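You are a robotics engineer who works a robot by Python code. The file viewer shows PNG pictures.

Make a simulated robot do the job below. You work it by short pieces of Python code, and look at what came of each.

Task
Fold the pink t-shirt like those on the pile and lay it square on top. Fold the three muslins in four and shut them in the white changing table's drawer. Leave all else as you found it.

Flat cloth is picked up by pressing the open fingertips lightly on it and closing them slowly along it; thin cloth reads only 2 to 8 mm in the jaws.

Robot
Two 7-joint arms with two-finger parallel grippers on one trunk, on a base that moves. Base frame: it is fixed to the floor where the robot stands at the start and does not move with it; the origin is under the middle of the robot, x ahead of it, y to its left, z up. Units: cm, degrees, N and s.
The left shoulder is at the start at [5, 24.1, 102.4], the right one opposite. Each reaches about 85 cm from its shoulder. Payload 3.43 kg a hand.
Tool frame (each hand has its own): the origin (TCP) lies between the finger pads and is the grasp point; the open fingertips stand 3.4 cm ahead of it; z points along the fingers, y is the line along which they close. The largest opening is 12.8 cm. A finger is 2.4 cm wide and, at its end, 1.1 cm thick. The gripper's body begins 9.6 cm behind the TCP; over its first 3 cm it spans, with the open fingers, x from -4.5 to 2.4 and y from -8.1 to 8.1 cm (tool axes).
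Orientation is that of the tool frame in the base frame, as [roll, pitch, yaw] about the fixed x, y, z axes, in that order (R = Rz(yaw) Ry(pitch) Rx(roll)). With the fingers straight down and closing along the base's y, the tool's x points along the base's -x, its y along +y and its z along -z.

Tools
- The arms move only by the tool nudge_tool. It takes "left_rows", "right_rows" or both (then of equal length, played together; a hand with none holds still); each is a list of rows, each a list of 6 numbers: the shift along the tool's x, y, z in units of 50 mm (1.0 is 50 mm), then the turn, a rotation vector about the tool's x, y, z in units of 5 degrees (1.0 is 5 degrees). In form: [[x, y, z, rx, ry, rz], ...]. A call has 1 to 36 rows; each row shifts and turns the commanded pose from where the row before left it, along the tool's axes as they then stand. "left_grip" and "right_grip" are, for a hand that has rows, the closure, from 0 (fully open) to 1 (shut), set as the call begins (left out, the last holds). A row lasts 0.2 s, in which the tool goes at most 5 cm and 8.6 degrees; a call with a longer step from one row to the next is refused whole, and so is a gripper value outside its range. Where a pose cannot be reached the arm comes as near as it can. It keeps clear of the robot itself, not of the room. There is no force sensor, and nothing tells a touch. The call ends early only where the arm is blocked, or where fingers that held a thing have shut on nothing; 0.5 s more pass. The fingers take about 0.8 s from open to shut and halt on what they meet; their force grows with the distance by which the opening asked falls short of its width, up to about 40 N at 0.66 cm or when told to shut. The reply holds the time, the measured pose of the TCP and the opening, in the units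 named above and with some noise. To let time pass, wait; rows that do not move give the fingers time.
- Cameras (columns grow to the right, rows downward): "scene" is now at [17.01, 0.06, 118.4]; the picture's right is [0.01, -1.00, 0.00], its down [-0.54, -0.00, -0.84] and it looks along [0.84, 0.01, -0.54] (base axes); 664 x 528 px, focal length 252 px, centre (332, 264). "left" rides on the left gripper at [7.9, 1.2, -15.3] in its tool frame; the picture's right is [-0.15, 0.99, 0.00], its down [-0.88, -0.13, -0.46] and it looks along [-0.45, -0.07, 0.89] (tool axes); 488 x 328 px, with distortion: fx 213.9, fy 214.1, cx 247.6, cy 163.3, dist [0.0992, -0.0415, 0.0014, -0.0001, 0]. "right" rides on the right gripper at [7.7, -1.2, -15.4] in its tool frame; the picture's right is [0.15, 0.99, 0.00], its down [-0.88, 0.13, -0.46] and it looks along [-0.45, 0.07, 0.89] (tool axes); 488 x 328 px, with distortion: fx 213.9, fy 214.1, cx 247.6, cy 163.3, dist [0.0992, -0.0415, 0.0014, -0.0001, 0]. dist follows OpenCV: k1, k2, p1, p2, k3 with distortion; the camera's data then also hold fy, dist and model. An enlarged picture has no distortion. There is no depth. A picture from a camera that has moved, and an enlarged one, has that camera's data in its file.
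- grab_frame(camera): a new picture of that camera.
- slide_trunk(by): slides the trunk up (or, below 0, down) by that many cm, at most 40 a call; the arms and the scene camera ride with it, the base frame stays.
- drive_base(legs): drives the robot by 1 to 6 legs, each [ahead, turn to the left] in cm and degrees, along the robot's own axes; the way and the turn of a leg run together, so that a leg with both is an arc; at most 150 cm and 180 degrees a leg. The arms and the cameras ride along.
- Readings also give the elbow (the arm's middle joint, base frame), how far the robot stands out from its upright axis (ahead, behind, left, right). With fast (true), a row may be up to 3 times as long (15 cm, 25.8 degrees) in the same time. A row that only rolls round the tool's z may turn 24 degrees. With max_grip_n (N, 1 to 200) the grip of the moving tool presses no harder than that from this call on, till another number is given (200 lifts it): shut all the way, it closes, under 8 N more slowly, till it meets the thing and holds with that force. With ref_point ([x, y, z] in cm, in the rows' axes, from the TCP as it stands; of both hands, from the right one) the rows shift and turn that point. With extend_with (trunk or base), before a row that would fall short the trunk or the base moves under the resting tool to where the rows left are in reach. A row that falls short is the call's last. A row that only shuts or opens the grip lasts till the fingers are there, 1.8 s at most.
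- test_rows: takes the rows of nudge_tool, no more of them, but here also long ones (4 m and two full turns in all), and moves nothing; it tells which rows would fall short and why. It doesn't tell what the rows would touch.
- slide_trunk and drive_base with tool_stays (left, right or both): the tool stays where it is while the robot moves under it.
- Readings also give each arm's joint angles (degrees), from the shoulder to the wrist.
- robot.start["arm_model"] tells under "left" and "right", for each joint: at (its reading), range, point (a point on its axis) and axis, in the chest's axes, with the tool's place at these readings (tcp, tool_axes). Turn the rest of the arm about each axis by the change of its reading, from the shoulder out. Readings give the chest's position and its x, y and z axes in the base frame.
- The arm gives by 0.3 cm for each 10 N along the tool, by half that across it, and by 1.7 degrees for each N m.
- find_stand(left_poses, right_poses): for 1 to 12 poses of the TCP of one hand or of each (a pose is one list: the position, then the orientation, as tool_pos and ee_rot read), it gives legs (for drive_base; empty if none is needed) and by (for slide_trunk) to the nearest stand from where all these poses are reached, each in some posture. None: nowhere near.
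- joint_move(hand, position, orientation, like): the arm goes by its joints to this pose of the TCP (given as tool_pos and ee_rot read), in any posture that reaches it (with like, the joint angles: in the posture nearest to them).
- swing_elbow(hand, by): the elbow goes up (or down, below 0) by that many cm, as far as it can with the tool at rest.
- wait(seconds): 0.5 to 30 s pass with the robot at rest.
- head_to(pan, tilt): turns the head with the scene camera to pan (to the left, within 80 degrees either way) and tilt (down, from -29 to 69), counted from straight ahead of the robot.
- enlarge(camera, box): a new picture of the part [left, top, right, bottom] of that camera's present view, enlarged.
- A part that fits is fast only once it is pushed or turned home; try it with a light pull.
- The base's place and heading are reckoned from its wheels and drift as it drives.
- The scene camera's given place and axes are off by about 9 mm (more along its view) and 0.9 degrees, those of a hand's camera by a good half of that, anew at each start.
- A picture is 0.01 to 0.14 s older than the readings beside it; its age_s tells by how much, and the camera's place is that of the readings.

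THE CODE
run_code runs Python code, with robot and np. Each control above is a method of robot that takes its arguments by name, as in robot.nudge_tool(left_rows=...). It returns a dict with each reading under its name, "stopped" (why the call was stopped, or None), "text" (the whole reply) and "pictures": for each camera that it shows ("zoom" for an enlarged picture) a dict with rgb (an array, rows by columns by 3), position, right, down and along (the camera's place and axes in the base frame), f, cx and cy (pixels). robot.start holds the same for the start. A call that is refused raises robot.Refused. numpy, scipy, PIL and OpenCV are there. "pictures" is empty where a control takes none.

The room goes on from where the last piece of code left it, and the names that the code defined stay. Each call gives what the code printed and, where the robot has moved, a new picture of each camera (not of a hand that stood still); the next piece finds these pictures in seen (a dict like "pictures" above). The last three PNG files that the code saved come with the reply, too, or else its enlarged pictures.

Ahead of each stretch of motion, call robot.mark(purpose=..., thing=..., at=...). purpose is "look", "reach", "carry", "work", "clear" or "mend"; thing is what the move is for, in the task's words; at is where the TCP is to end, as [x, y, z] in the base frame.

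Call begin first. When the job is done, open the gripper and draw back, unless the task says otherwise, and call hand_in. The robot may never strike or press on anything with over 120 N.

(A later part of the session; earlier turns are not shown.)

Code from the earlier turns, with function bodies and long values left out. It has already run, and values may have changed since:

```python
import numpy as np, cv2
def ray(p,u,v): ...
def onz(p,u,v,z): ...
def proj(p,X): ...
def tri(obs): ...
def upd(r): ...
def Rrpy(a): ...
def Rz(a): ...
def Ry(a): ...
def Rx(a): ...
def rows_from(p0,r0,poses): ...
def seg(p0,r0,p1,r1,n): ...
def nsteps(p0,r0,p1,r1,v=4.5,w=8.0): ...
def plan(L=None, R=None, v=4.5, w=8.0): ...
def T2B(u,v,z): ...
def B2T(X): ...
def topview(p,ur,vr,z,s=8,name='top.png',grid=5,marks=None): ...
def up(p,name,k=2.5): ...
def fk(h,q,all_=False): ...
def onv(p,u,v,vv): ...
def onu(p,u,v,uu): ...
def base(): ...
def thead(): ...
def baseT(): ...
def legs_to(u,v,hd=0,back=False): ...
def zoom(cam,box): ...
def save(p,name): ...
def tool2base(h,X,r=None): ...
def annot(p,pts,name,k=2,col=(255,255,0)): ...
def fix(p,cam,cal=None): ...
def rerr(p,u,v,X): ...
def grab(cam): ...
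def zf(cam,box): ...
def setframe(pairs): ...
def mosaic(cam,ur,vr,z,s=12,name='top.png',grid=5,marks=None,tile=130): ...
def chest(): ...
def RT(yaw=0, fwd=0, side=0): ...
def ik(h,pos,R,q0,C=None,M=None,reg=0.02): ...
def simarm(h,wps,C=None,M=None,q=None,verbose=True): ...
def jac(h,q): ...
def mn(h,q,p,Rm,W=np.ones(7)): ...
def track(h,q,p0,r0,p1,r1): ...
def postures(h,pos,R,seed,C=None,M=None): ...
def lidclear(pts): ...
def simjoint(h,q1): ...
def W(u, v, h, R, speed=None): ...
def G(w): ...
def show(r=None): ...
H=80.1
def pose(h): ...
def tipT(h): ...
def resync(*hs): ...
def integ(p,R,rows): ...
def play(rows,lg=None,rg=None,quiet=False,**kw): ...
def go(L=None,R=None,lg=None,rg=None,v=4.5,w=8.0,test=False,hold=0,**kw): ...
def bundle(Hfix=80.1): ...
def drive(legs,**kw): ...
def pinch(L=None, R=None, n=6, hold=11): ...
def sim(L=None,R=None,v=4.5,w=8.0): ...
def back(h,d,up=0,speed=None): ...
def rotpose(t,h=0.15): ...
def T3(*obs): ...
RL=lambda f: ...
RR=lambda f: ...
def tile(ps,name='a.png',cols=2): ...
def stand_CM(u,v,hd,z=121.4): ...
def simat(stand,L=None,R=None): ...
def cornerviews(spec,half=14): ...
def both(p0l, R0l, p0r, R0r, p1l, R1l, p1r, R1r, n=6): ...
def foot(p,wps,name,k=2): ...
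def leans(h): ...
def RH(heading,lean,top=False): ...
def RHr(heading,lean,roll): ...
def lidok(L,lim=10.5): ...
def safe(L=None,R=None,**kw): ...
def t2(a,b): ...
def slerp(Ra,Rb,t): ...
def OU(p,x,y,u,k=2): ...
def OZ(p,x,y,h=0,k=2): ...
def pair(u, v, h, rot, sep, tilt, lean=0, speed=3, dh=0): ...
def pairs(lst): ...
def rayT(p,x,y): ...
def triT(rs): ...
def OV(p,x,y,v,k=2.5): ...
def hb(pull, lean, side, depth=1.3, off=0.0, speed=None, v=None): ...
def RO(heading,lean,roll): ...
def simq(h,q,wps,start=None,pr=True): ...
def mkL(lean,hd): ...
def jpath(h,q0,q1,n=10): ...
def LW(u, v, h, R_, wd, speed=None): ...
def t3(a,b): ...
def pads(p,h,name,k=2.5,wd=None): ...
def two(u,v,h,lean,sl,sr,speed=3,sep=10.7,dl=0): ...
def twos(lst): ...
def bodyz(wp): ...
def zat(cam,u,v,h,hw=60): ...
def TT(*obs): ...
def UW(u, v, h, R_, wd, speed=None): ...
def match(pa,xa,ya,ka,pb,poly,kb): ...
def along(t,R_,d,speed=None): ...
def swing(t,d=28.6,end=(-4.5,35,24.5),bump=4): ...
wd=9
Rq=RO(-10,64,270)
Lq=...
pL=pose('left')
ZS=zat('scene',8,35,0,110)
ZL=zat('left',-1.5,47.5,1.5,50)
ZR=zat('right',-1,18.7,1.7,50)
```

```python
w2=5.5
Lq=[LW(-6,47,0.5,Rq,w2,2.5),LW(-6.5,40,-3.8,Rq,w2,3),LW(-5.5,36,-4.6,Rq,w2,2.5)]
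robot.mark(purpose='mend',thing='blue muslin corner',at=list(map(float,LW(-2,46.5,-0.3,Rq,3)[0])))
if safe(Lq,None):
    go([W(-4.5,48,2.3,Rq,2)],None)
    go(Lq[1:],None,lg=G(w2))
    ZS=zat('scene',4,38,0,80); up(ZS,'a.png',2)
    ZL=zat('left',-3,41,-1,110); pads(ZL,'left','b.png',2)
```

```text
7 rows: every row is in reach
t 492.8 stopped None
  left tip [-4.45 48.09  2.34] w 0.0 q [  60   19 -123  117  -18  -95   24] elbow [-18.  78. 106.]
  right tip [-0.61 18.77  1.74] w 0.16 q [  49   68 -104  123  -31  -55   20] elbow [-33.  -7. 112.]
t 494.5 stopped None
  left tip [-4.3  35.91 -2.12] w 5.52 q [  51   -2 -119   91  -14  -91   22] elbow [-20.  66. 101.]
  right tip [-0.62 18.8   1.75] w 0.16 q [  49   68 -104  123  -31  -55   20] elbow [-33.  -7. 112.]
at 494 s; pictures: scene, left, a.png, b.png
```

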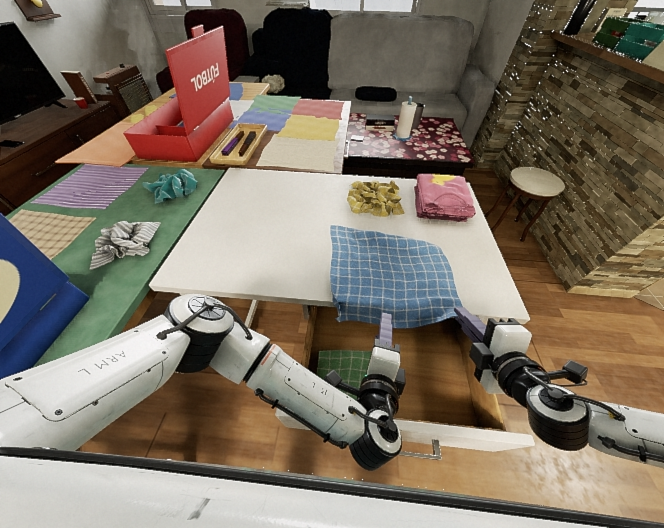

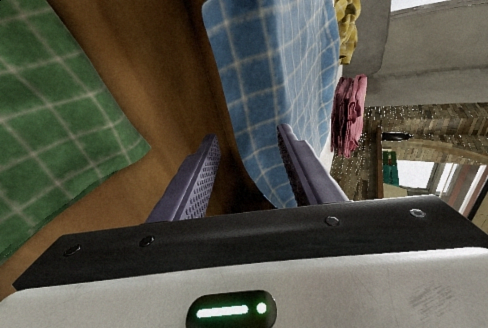

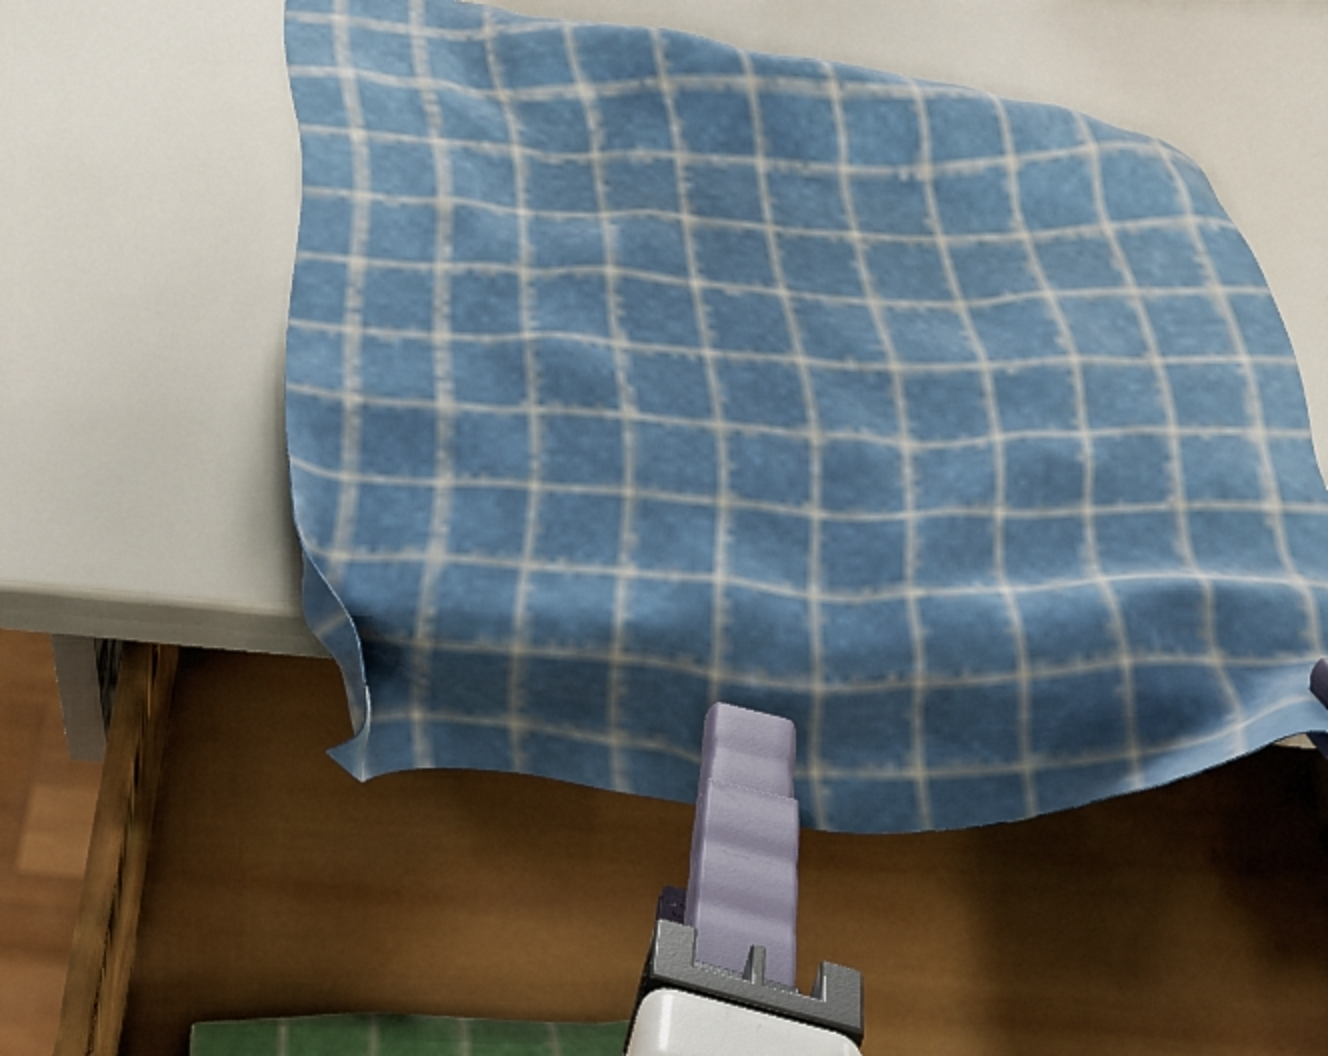

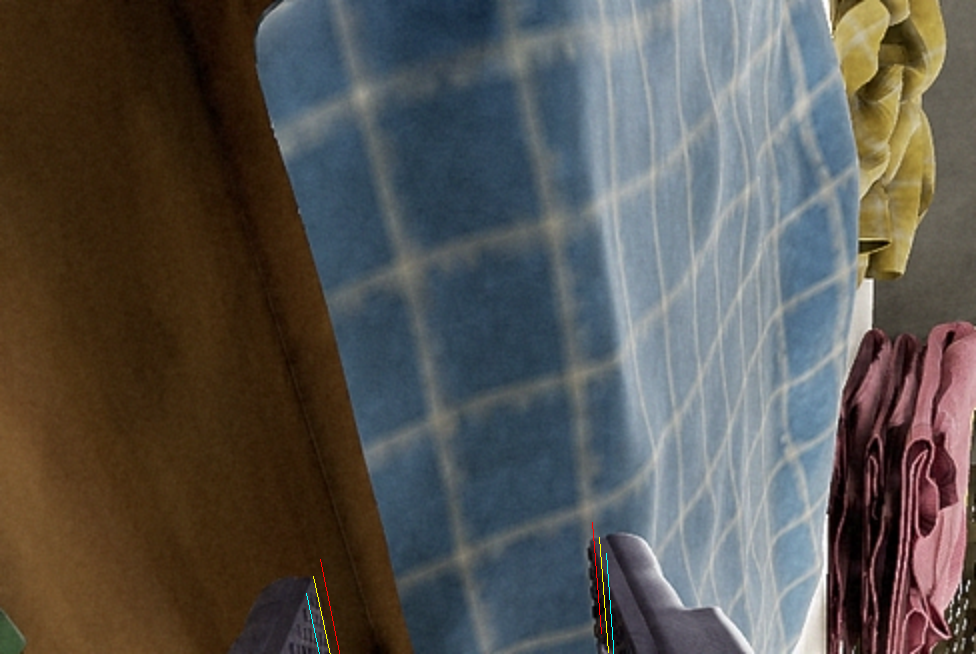

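```python
go([LW(-3.1,33.2,-4.1,Rq,w2,1.6),LW(-2.4,33.6,-1.7,Rq,w2,1.2)],None)
w3=2.8
go([LW(-1.8,36,-0.5,Rq,w3,1.2),LW(-1.7,43,-0.3,Rq,w3,1.8),LW(-1.7,46.6,-0.2,Rq,w3,1.2)],None,lg=G(w3))
ZS=zat('scene',4,38,0,80); up(ZS,'a.png',2)
ZL=zat('left',-2,47,1,60); pads(ZL,'left','b.png',2)
```

```text
t 496.1 stopped None
  left tip [-1.17 33.49  0.82] w 5.52 q [  55   -5 -114   89  -10  -89   19] elbow [-18.  65. 103.]
  right tip [-0.61 18.77  1.75] w 0.16 q [  49   68 -104  123  -31  -55   20] elbow [-33.  -7. 112.]
t 498.7 stopped None
  left tip [-1.01 46.57  1.13] w 2.84 q [  60   17 -121  110  -16  -88   24] elbow [-17.  77. 106.]
  right tip [-0.62 18.78  1.75] w 0.16 q [  49   68 -104  123  -31  -55   20] elbow [-33.  -7. 112.]
at 499 s; pictures: scene, left, a.png, b.png
```

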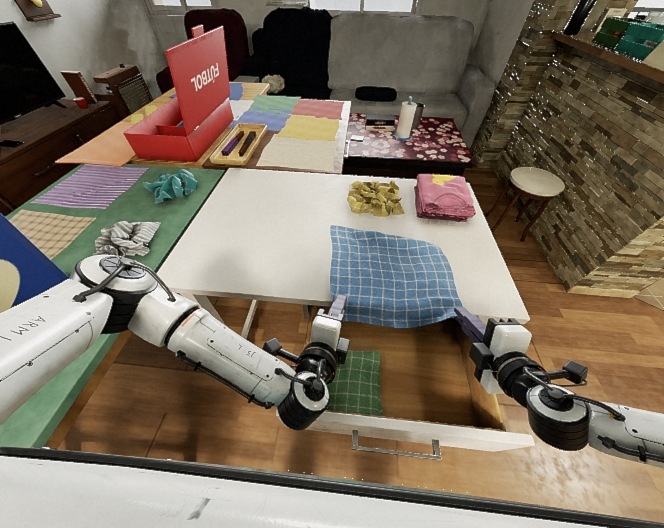

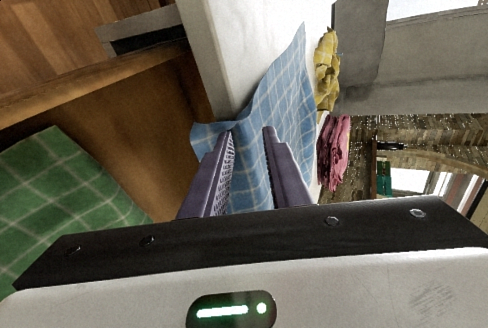

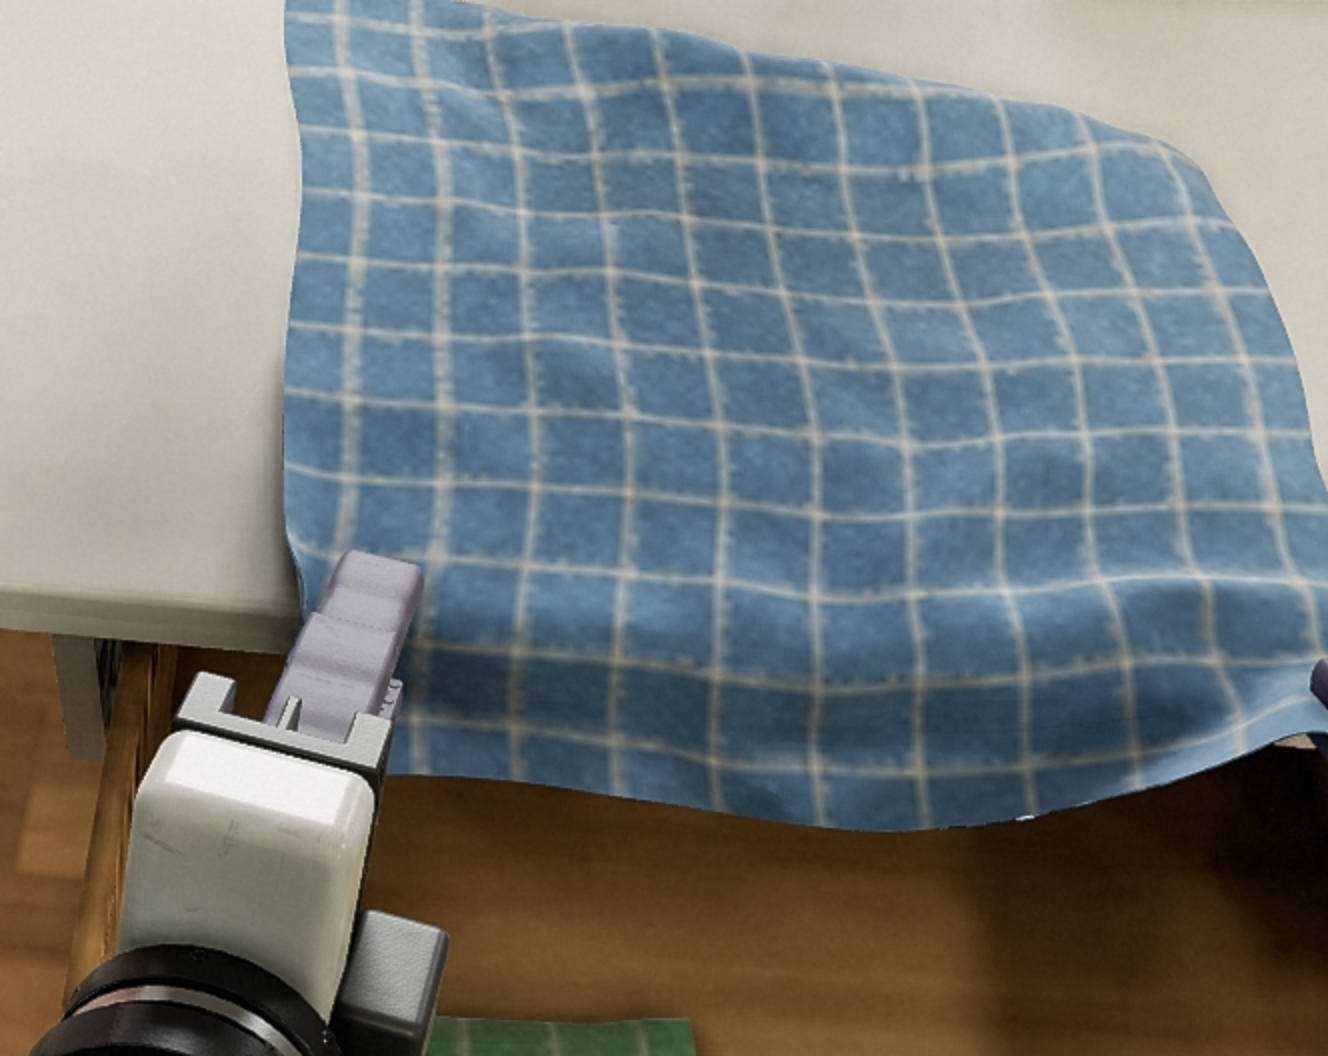

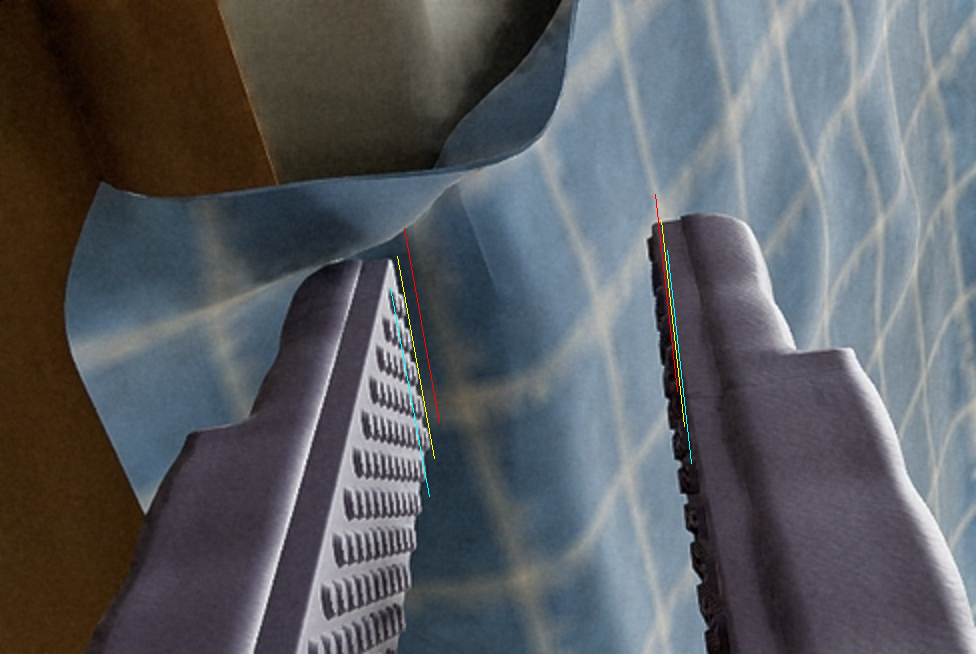

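```python
ZSa=ZS
PLa=grab('left'); up(PLa,'a.png',2.5)
print('hem45',TT((ZSa,420,773,2),(ZL,147,512,2)))
PRa=grab('right'); up(zf('right',[160,150,330,230]),'b.png',2)
for x,y in [(420,773),(520,778),(618,791),(720,809),(822,829),(927,831),(1031,817)]:
    print((x,y),[(OZ(ZSa,x,y,h).tolist(),h,round(float(np.hypot(OZ(ZSa,x,y,h)[0]-.55,h-.28)),1)) for h in(-4.5,-4,-3,-2,-1)])
```

```text
hem45 (array([-3.1 , 44.86, -3.83]), 0.11)
(420, 773) [([-2.6, 44.9], -4.5, 5.7), ([-2.9, 44.9], -4, 5.5), ([-3.4, 44.9], -3, 5.1), ([-3.9, 45.0], -2, 5.0), ([-4.4, 45.0], -1, 5.1)]
(520, 778) [([-2.5, 41.8], -4.5, 5.7), ([-2.8, 41.9], -4, 5.4), ([-3.3, 41.9], -3, 5.1), ([-3.8, 42.0], -2, 4.9), ([-4.3, 42.1], -1, 5.0)]
(618, 791) [([-2.6, 38.8], -4.5, 5.7), ([-2.9, 38.9], -4, 5.5), ([-3.4, 39.0], -3, 5.1), ([-3.9, 39.2], -2, 5.0), ([-4.4, 39.3], -1, 5.1)]
(720, 809) [([-2.9, 35.7], -4.5, 5.9), ([-3.2, 35.8], -4, 5.7), ([-3.7, 36.0], -3, 5.4), ([-4.2, 36.2], -2, 5.3), ([-4.7, 36.4], -1, 5.4)]
(822, 829) [([-3.3, 32.7], -4.5, 6.1), ([-3.5, 32.8], -4, 5.9), ([-4.0, 33.0], -3, 5.6), ([-4.5, 33.3], -2, 5.5), ([-5.0, 33.5], -1, 5.7)]
(927, 831) [([-3.0, 29.5], -4.5, 6.0), ([-3.3, 29.7], -4, 5.8), ([-3.8, 30.0], -3, 5.4), ([-4.3, 30.2], -2, 5.4), ([-4.8, 30.5], -1, 5.5)]
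(1031, 817) [([-2.2, 26.3], -4.5, 5.5), ([-2.5, 26.5], -4, 5.3), ([-3.0, 26.8], -3, 4.8), ([-3.5, 27.2], -2, 4.6), ([-4.0, 27.5], -1, 4.7)]
at 499 s; pictures: a.png, b.png
```

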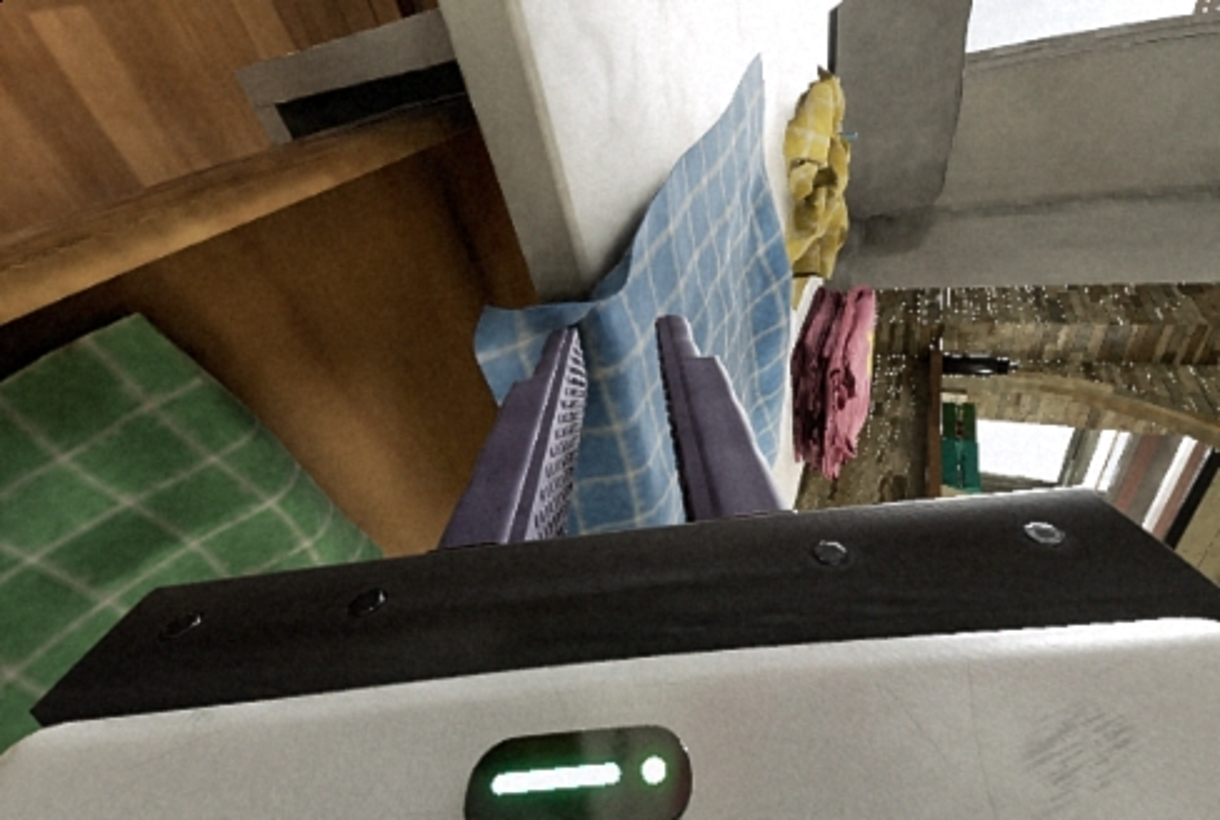

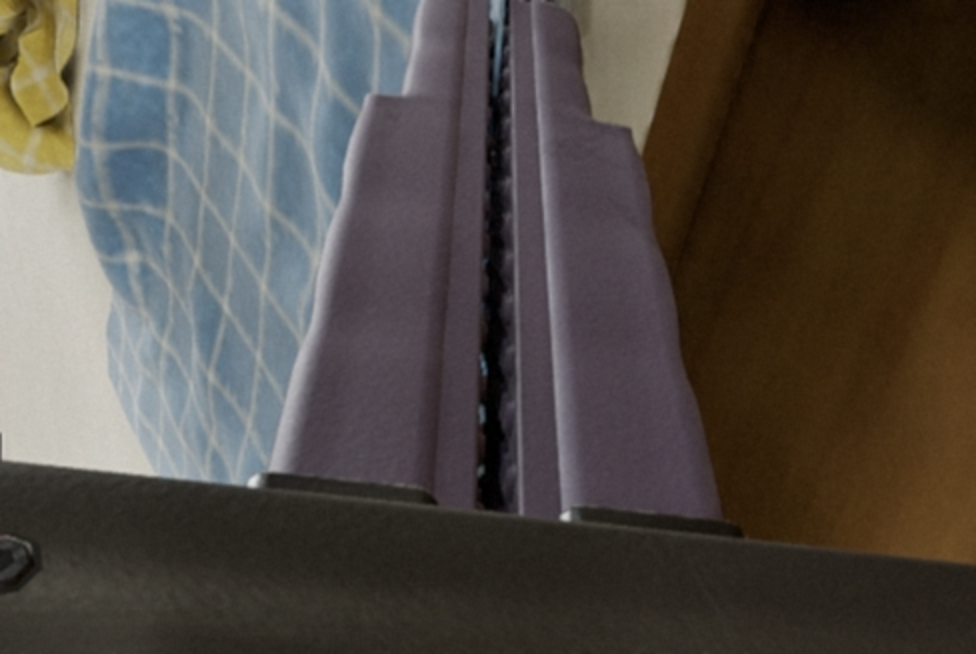

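```python
w4=7.4; Rq=RO(-10,66,270)
go([LW(-5.2,46.6,0.6,Rq,w3,2)],None)
Lq=[LW(-5.6,46.6,-3,Rq,w4,2.2),LW(-4.6,46.6,-5.9,Rq,w4,2),LW(-0.3,46.1,-5.7,Rq,w4,1.6)]
go(Lq,None,lg=G(w4))
ZS=zat('scene',4,38,0,80); up(ZS,'a.png',2)
ZL=zat('left',-2.5,47,-3,60); pads(ZL,'left','b.png',2)
```

```text
t 499.9 stopped None
  left tip [-4.55 46.65  1.91] w 2.84 q [  57   17 -123  114  -21  -95   24] elbow [-18.  77. 104.]
  right tip [-0.61 18.77  1.74] w 0.16 q [  49   68 -104  123  -31  -55   20] elbow [-33.  -7. 112.]
t 501.6 stopped None
  left tip [ 1.27 45.94 -2.27] w 7.44 q [  58   14 -122   99  -20  -83   28] elbow [-18.  76. 104.]
  right tip [-0.62 18.77  1.74] w 0.16 q [  49   68 -104  123  -31  -55   20] elbow [-33.  -7. 112.]
at 502 s; pictures: scene, left, a.png, b.png
```

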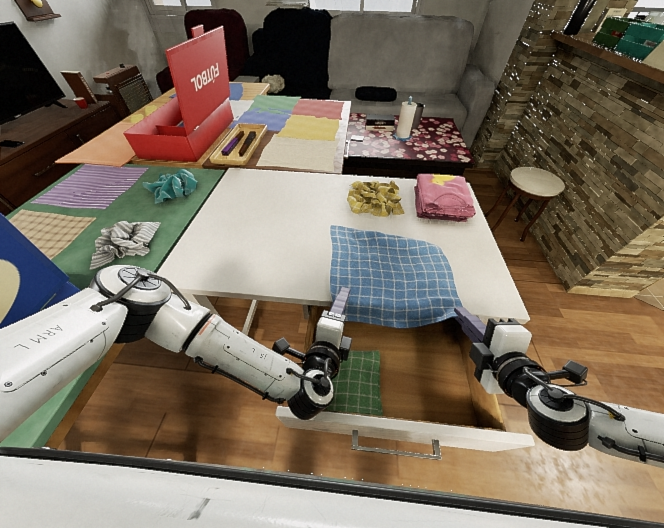

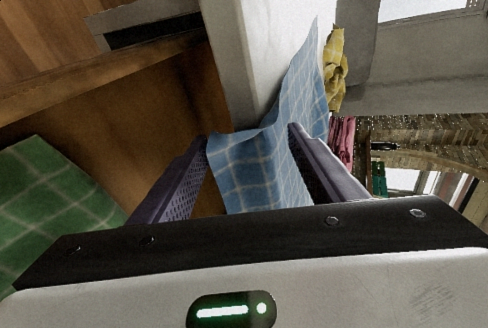

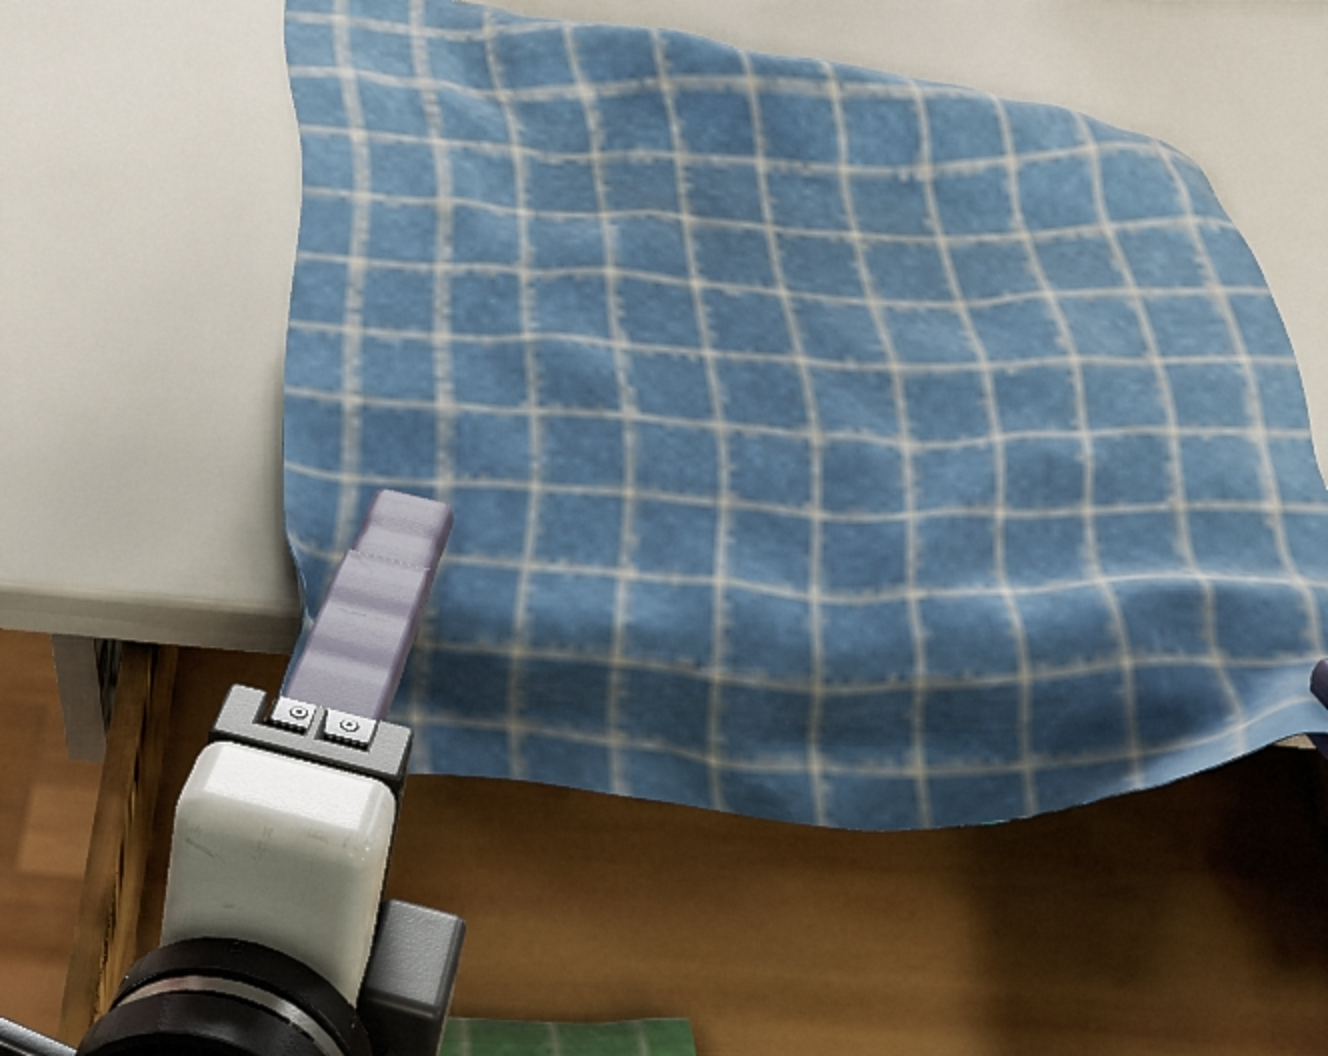

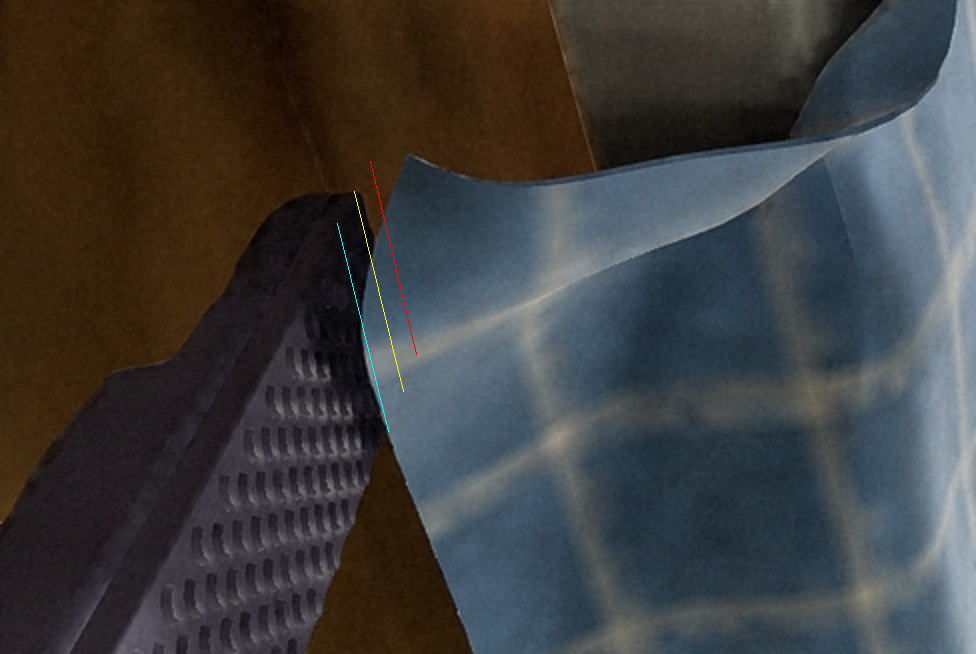

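```python
print('C',TT((PLa,486,307,2.5),(ZL,408,155,2)),'col1',TT((PLa,477,358,2.5),(ZL,368,372,2)),'col2',TT((ZS,420,773,2),(ZL,428,532,2)))
```

```text
C (array([-2.7 , 49.02, -2.99]), 0.01) col1 (array([-4.02, 47.64, -3.12]), 0.06) col2 (array([-3.04, 44.85, -3.98]), 0.12)
at 502 s; pictures: none, as the robot has not moved
```

```python
robot.mark(purpose='reach',thing='blue muslin corner',at=list(map(float,LW(-2.2,46.9,-1.0,Rq,w4)[0])))
go([LW(-0.9,46.7,-5.0,Rq,w4,0.8),LW(-1.0,46.75,-4.5,Rq,w4,0.7),LW(-1.7,46.8,-3.45,Rq,w4,0.7),LW(-2.15,46.9,-2.15,Rq,w4,0.7),LW(-2.2,46.9,-1.0,Rq,w4,0.7)],None)
ZL=zat('left',-2.5,47,0,60); pads(ZL,'left','b.png',2)
```

```text
t 503.9 stopped None
  left tip [-0.66 46.77  2.42] w 7.44 q [  62   18 -121  111  -17  -90   24] elbow [-17.  77. 106.]
  right tip [-0.61 18.79  1.77] w 0.16 q [  49   68 -104  123  -31  -55   20] elbow [-33.  -7. 112.]
at 504 s; pictures: scene, left, b.png
```

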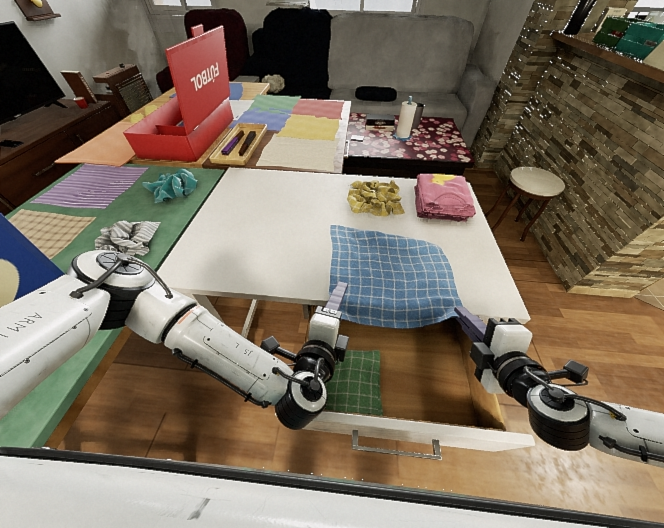

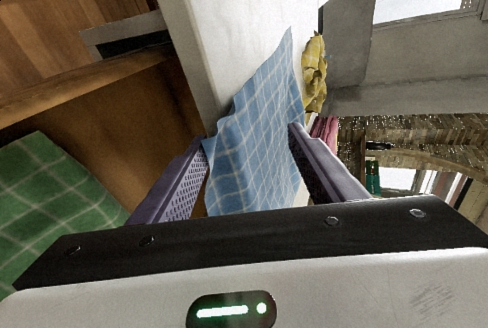

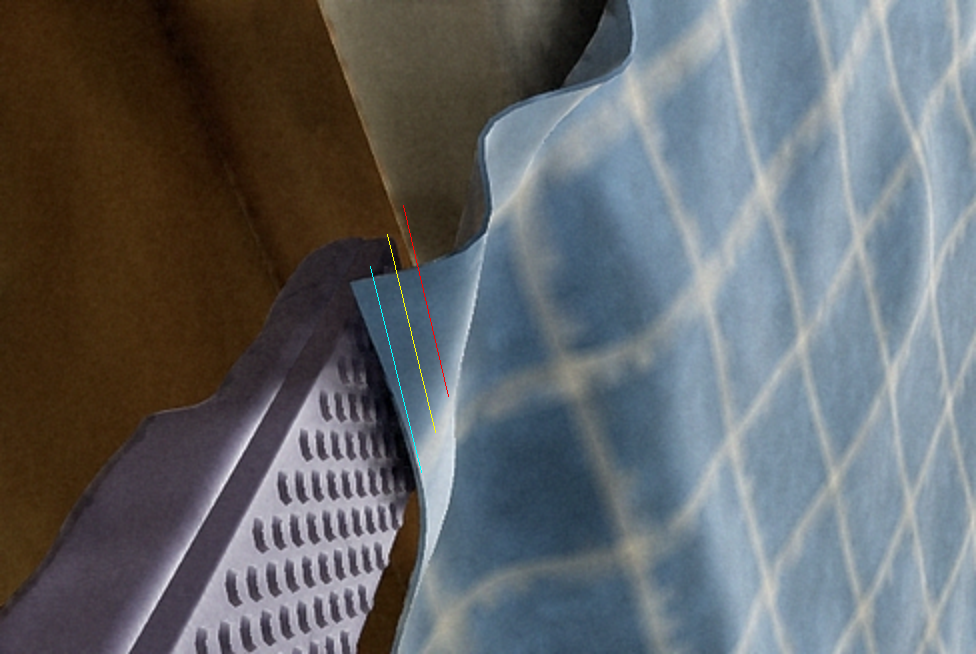

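```python
go([W(-1.5,46.9,2.3,Rq,0.45)],None,lg=1,hold=3)
ZL=zat('left',-1.5,47,2,50); pads(ZL,'left','b.png',2); up(zat('scene',8,35,0,110),'a.png',2)
```

```text
t 504.9 stopped None
  left tip [-1.46 47.01  2.31] w 0.16 q [  61   18 -122  112  -18  -91   24] elbow [-17.  77. 106.]
  right tip [-0.62 18.77  1.74] w 0.16 q [  49   68 -104  123  -31  -55   20] elbow [-33.  -7. 112.]
at 505 s; pictures: scene, left, b.png, a.png
```

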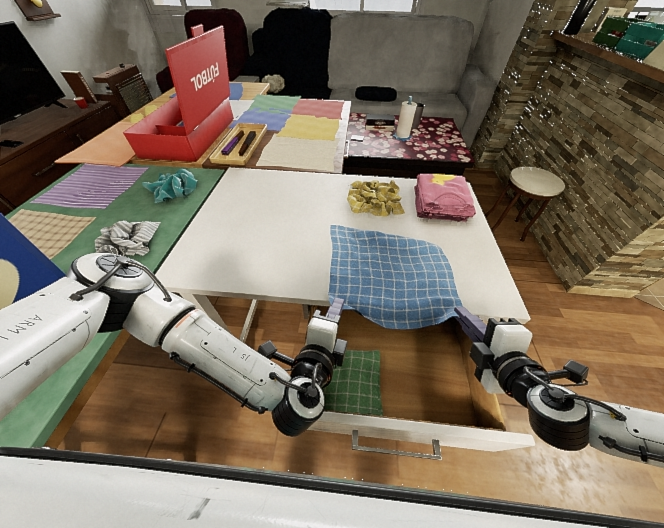

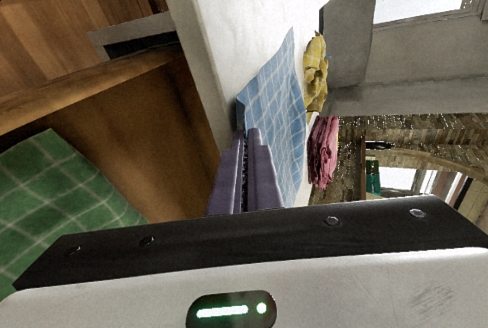

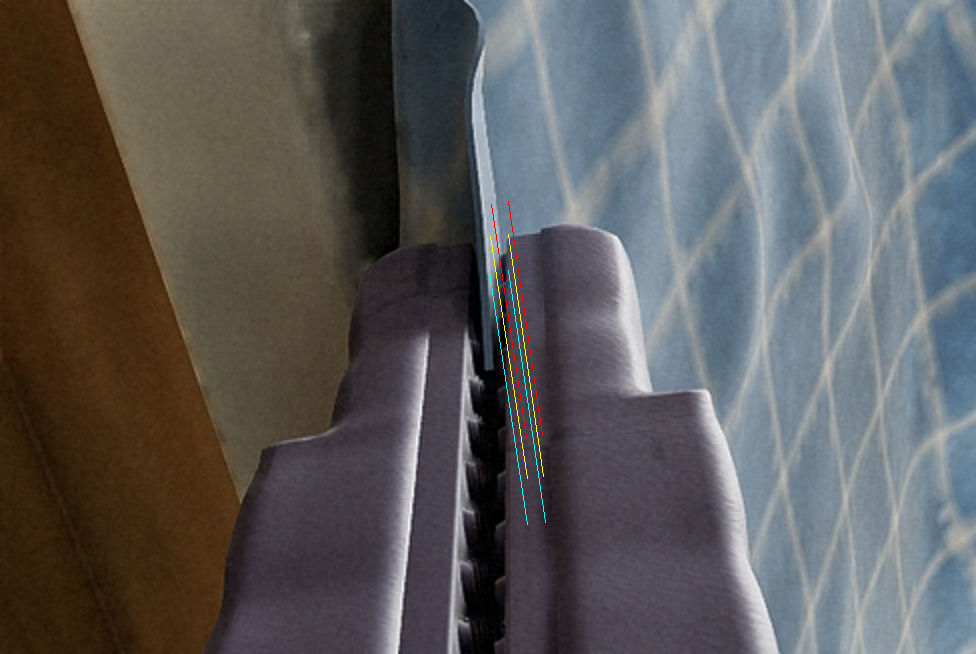

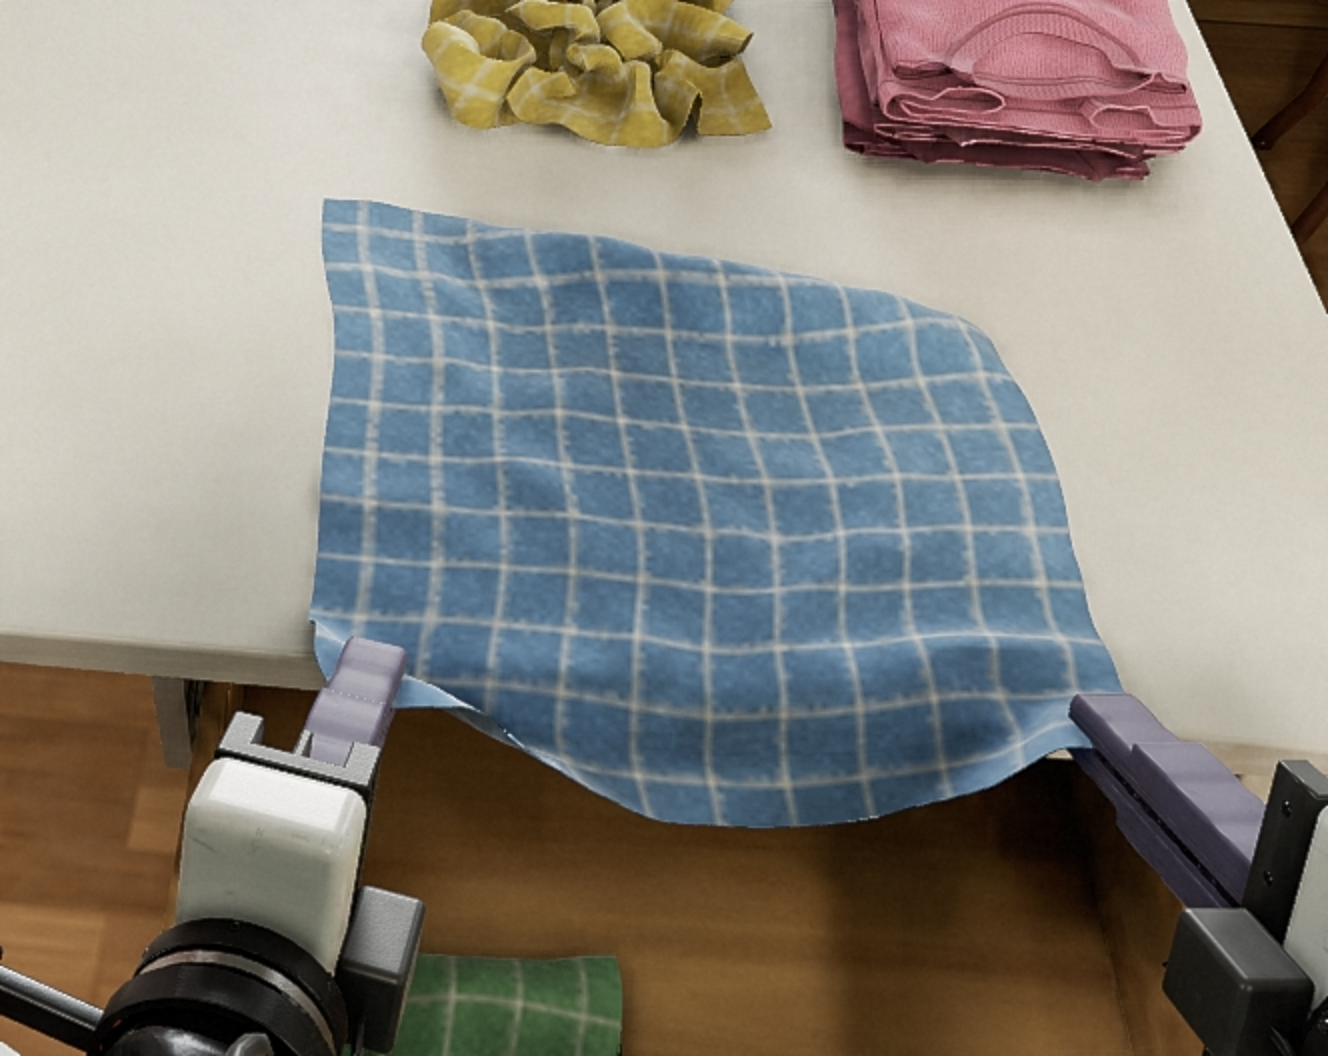

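```python
def sp(u,h,lean,vc=35,sep=29.6,speed=3.5,side=8,du=0):
    return W(u+du,vc+sep/2,h,RT(270,lean,-side),speed),W(u-du,vc-sep/2,h,RT(90,lean,side),speed)
def sps(lst):
    P=[sp(*x) for x in lst]; return [p[0] for p in P],[p[1] for p in P]
Ls,Rs=sps([(-1.5,9,55,33.3,29,3),(-2,20,46,34,29.4,4),(-4,30,40,35,29.6,4),(-6.5,31.5,36,35,29.6,2)])
sim(Ls,Rs)
if safe(Ls,Rs):
    robot.mark(purpose='work',thing='blue muslin',at=list(map(float,Ls[-1][0])))
    go(Ls,Rs); upd(robot.wait(seconds=0.5))
    ZS=zat('scene',-5,35,14,150); up(ZS,'a.png',2)
```

```text
l [-4.3 48.3 91. ] q [  69   23 -109  126    4  -91   18] err 0.0 elbow [-16.  80. 110.] wrist [-23.  52. 104.] lid 23.9
l [ -4.4  49.2 102.4] q [ 82  27 -89 134  36 -96   9] err 0.0 elbow [-15.  82. 117.] wrist [-21.  52. 119.] lid 22.7
l [ -6.2  50.3 112.7] q [  93   27  -71  132   64 -103    4] err 0.0 elbow [-15.  82. 123.] wrist [-21.  54. 131.] lid 22.9
l [ -8.5  50.3 114.3] q [  95   26  -67  132   72 -106    6] err 0.0 elbow [-14.  81. 125.] wrist [-22.  54. 133.] lid 25.1
r [-4.3 18.3 91. ] q [  60   80 -101  136   -9  -49    7] err 0.0 elbow [-36.  -9. 117.] wrist [-23.  15. 104.] 
r [ -4.4  18.8 102.4] q [ 80  84 -87 143  45 -59 -21] err 0.5 elbow [-38.  -9. 121.] wrist [-21.  15. 119.] 
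r [ -6.2  19.7 112.7] q [ 95  79 -71 141  78 -78 -29] err 0.7 elbow [-35.  -9. 123.] wrist [-21.  16. 131.] 
r [ -8.5  19.7 114.3] q [ 99  79 -68 141  87 -84 -29] err 0.0 elbow [-35.  -9. 123.] wrist [-22.  16. 133.] 
11 rows: right hand would fall short: row 7 (row 7: joint 4 at its end (1 is at the shoulder); short by 3.5 cm and 2.0 degrees; another posture of the arm reaches the last pose; with extend_with the robot looks for a place from which the rows are in reach)
at 505 s; pictures: scene
```

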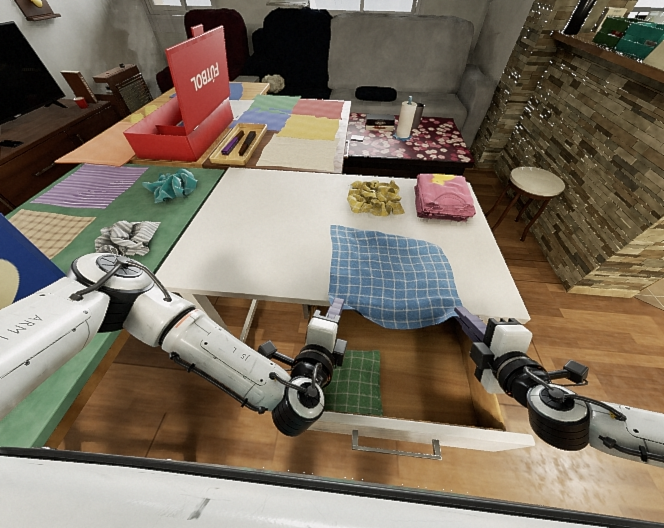

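```python
Ls,Rs=sps([(-1,9,50,33.3,29,3),(-1,20,36,34,29.4,4),(-3,29.5,28,35,29.6,4),(-5.5,31,25,35,29.6,2)])
sim(Ls,Rs)
if safe(Ls,Rs):
    robot.mark(purpose='work',thing='blue muslin',at=list(map(float,Ls[-1][0])))
    go(Ls,Rs); upd(robot.wait(seconds=0.5))
    ZS=zat('scene',-5,35,14,150); up(ZS,'a.png',2)
```

```text
l [-3.6 48.3 91.3] q [  71   24 -106  125   12  -88   16] err 0.0 elbow [-16.  81. 112.] wrist [-21.  52. 106.] lid 23.4
l [ -3.   49.2 102.8] q [ 86  28 -85 126  52 -90   3] err 0.0 elbow [-15.  82. 119.] wrist [-17.  52. 122.] lid 22.4
l [ -4.6  50.3 112.6] q [ 96  28 -72 120  77 -98  -3] err 0.0 elbow [-15.  82. 125.] wrist [-16.  54. 133.] lid 23.0
l [ -6.9  50.3 114.2] q [  98   27  -69  121   83 -101   -1] err 0.0 elbow [-15.  82. 126.] wrist [-17.  54. 135.] lid 25.1
r [-3.6 18.3 91.3] q [  65   79 -101  136    5  -48   -1] err 0.0 elbow [-36.  -9. 118.] wrist [-21.  15. 106.] 
r [ -3.   18.8 102.8] q [ 89  78 -88 136  63 -65 -29] err 0.0 elbow [-34.  -9. 121.] wrist [-17.  16. 122.] 
r [ -4.6  19.7 112.6] q [103  71 -78 129  89 -84 -33] err 0.0 elbow [-31.  -8. 124.] wrist [-16.  16. 133.] 
r [ -6.9  19.7 114.2] q [106  72 -76 129  95 -89 -33] err 0.0 elbow [-32.  -8. 125.] wrist [-17.  16. 135.] 
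11 rows: every row is in reach
t 507.6 stopped None
  left tip [-5.46 49.81 31.05] w 0.16 q [  98   28  -69  121   83 -100   -1] elbow [-15.  82. 126.]
  right tip [-5.47 20.19 30.97] w 0.16 q [105  72 -75 129  95 -89 -33] elbow [-32.  -8. 125.]
at 509 s; pictures: scene, right, left, a.png
```

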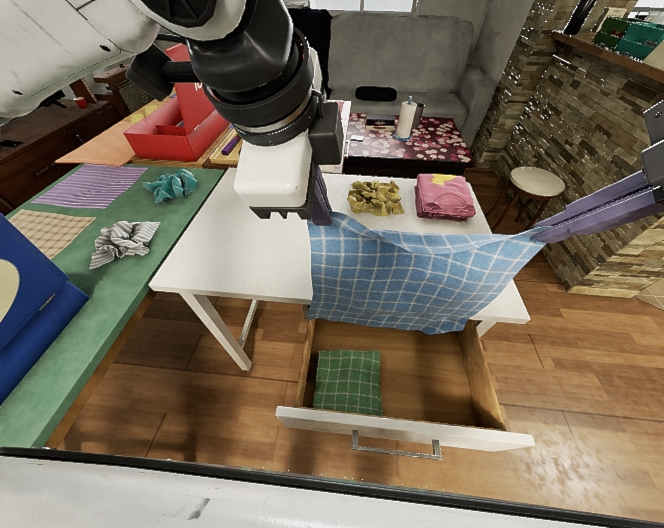

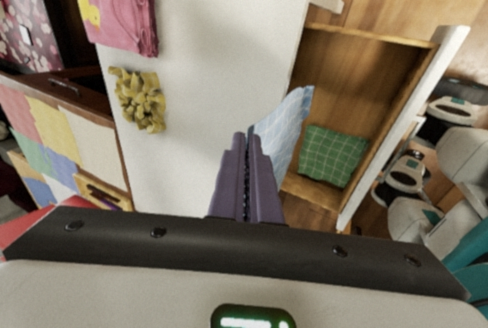

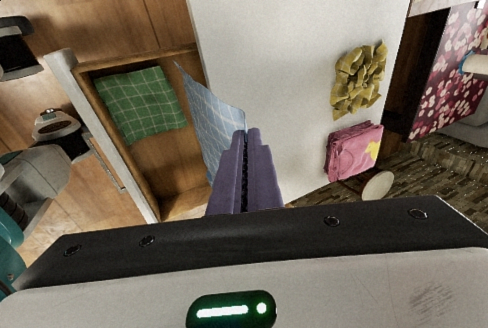

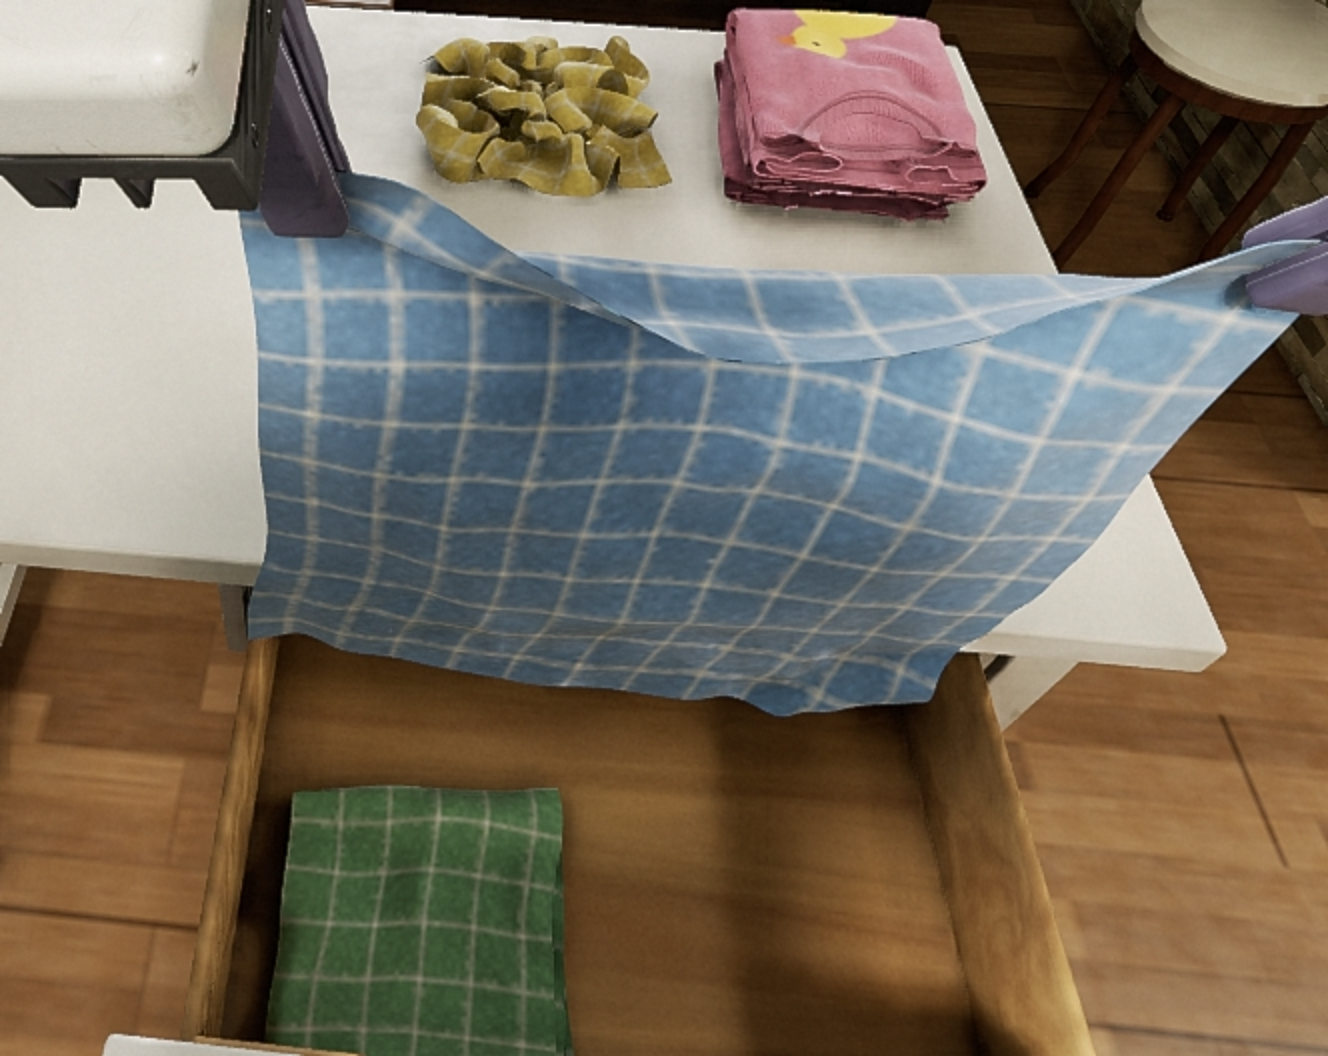

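```python
PL=grab('left');PR=grab('right'); LEG_L,LEG_R=PL,PR; LEGZ=[zf('left',[0,0,130,260]),zf('right',[360,60,488,300])]
print('B',TT((ZS,248,640,2),(PL,174,62,1)),'D',TT((ZS,931,701,2),(PR,314,86,1)))
Ls,Rs=sps([(-6,27,25,35,30.3,2.5,11),(-5,23,25,35,30.5,2.5,12),(2,22,27,35,30.5,3,12),(10,18.5,30,35,30.5,3,12),(16,15.5,33,35,30.5,2.5,12),(18.5,14,35,35,30.5,2,12)])
if safe(Ls,Rs):
    robot.mark(purpose='work',thing='blue muslin',at=list(map(float,Ls[-1][0])))
    go(Ls,Rs)
    ZS=zat('scene',8,35,6,115); up(ZS,'a.png',2)
```

```text
B (array([-6.15, 53.57,  2.58]), 0.07) D (array([-6.47, 20.04,  3.63]), 0.13)
15 rows: every row is in reach
t 513.3 stopped None
  left tip [18.54 50.24 14.1 ] w 0.16 q [ 78  24 -82  82  55 -63 -32] elbow [-14.  80. 116.]
  right tip [18.53 19.87 13.95] w 0.16 q [ 82  51 -89  87  74 -50 -53] elbow [-22.  -2. 119.]
at 514 s; pictures: scene, right, left, a.png
```

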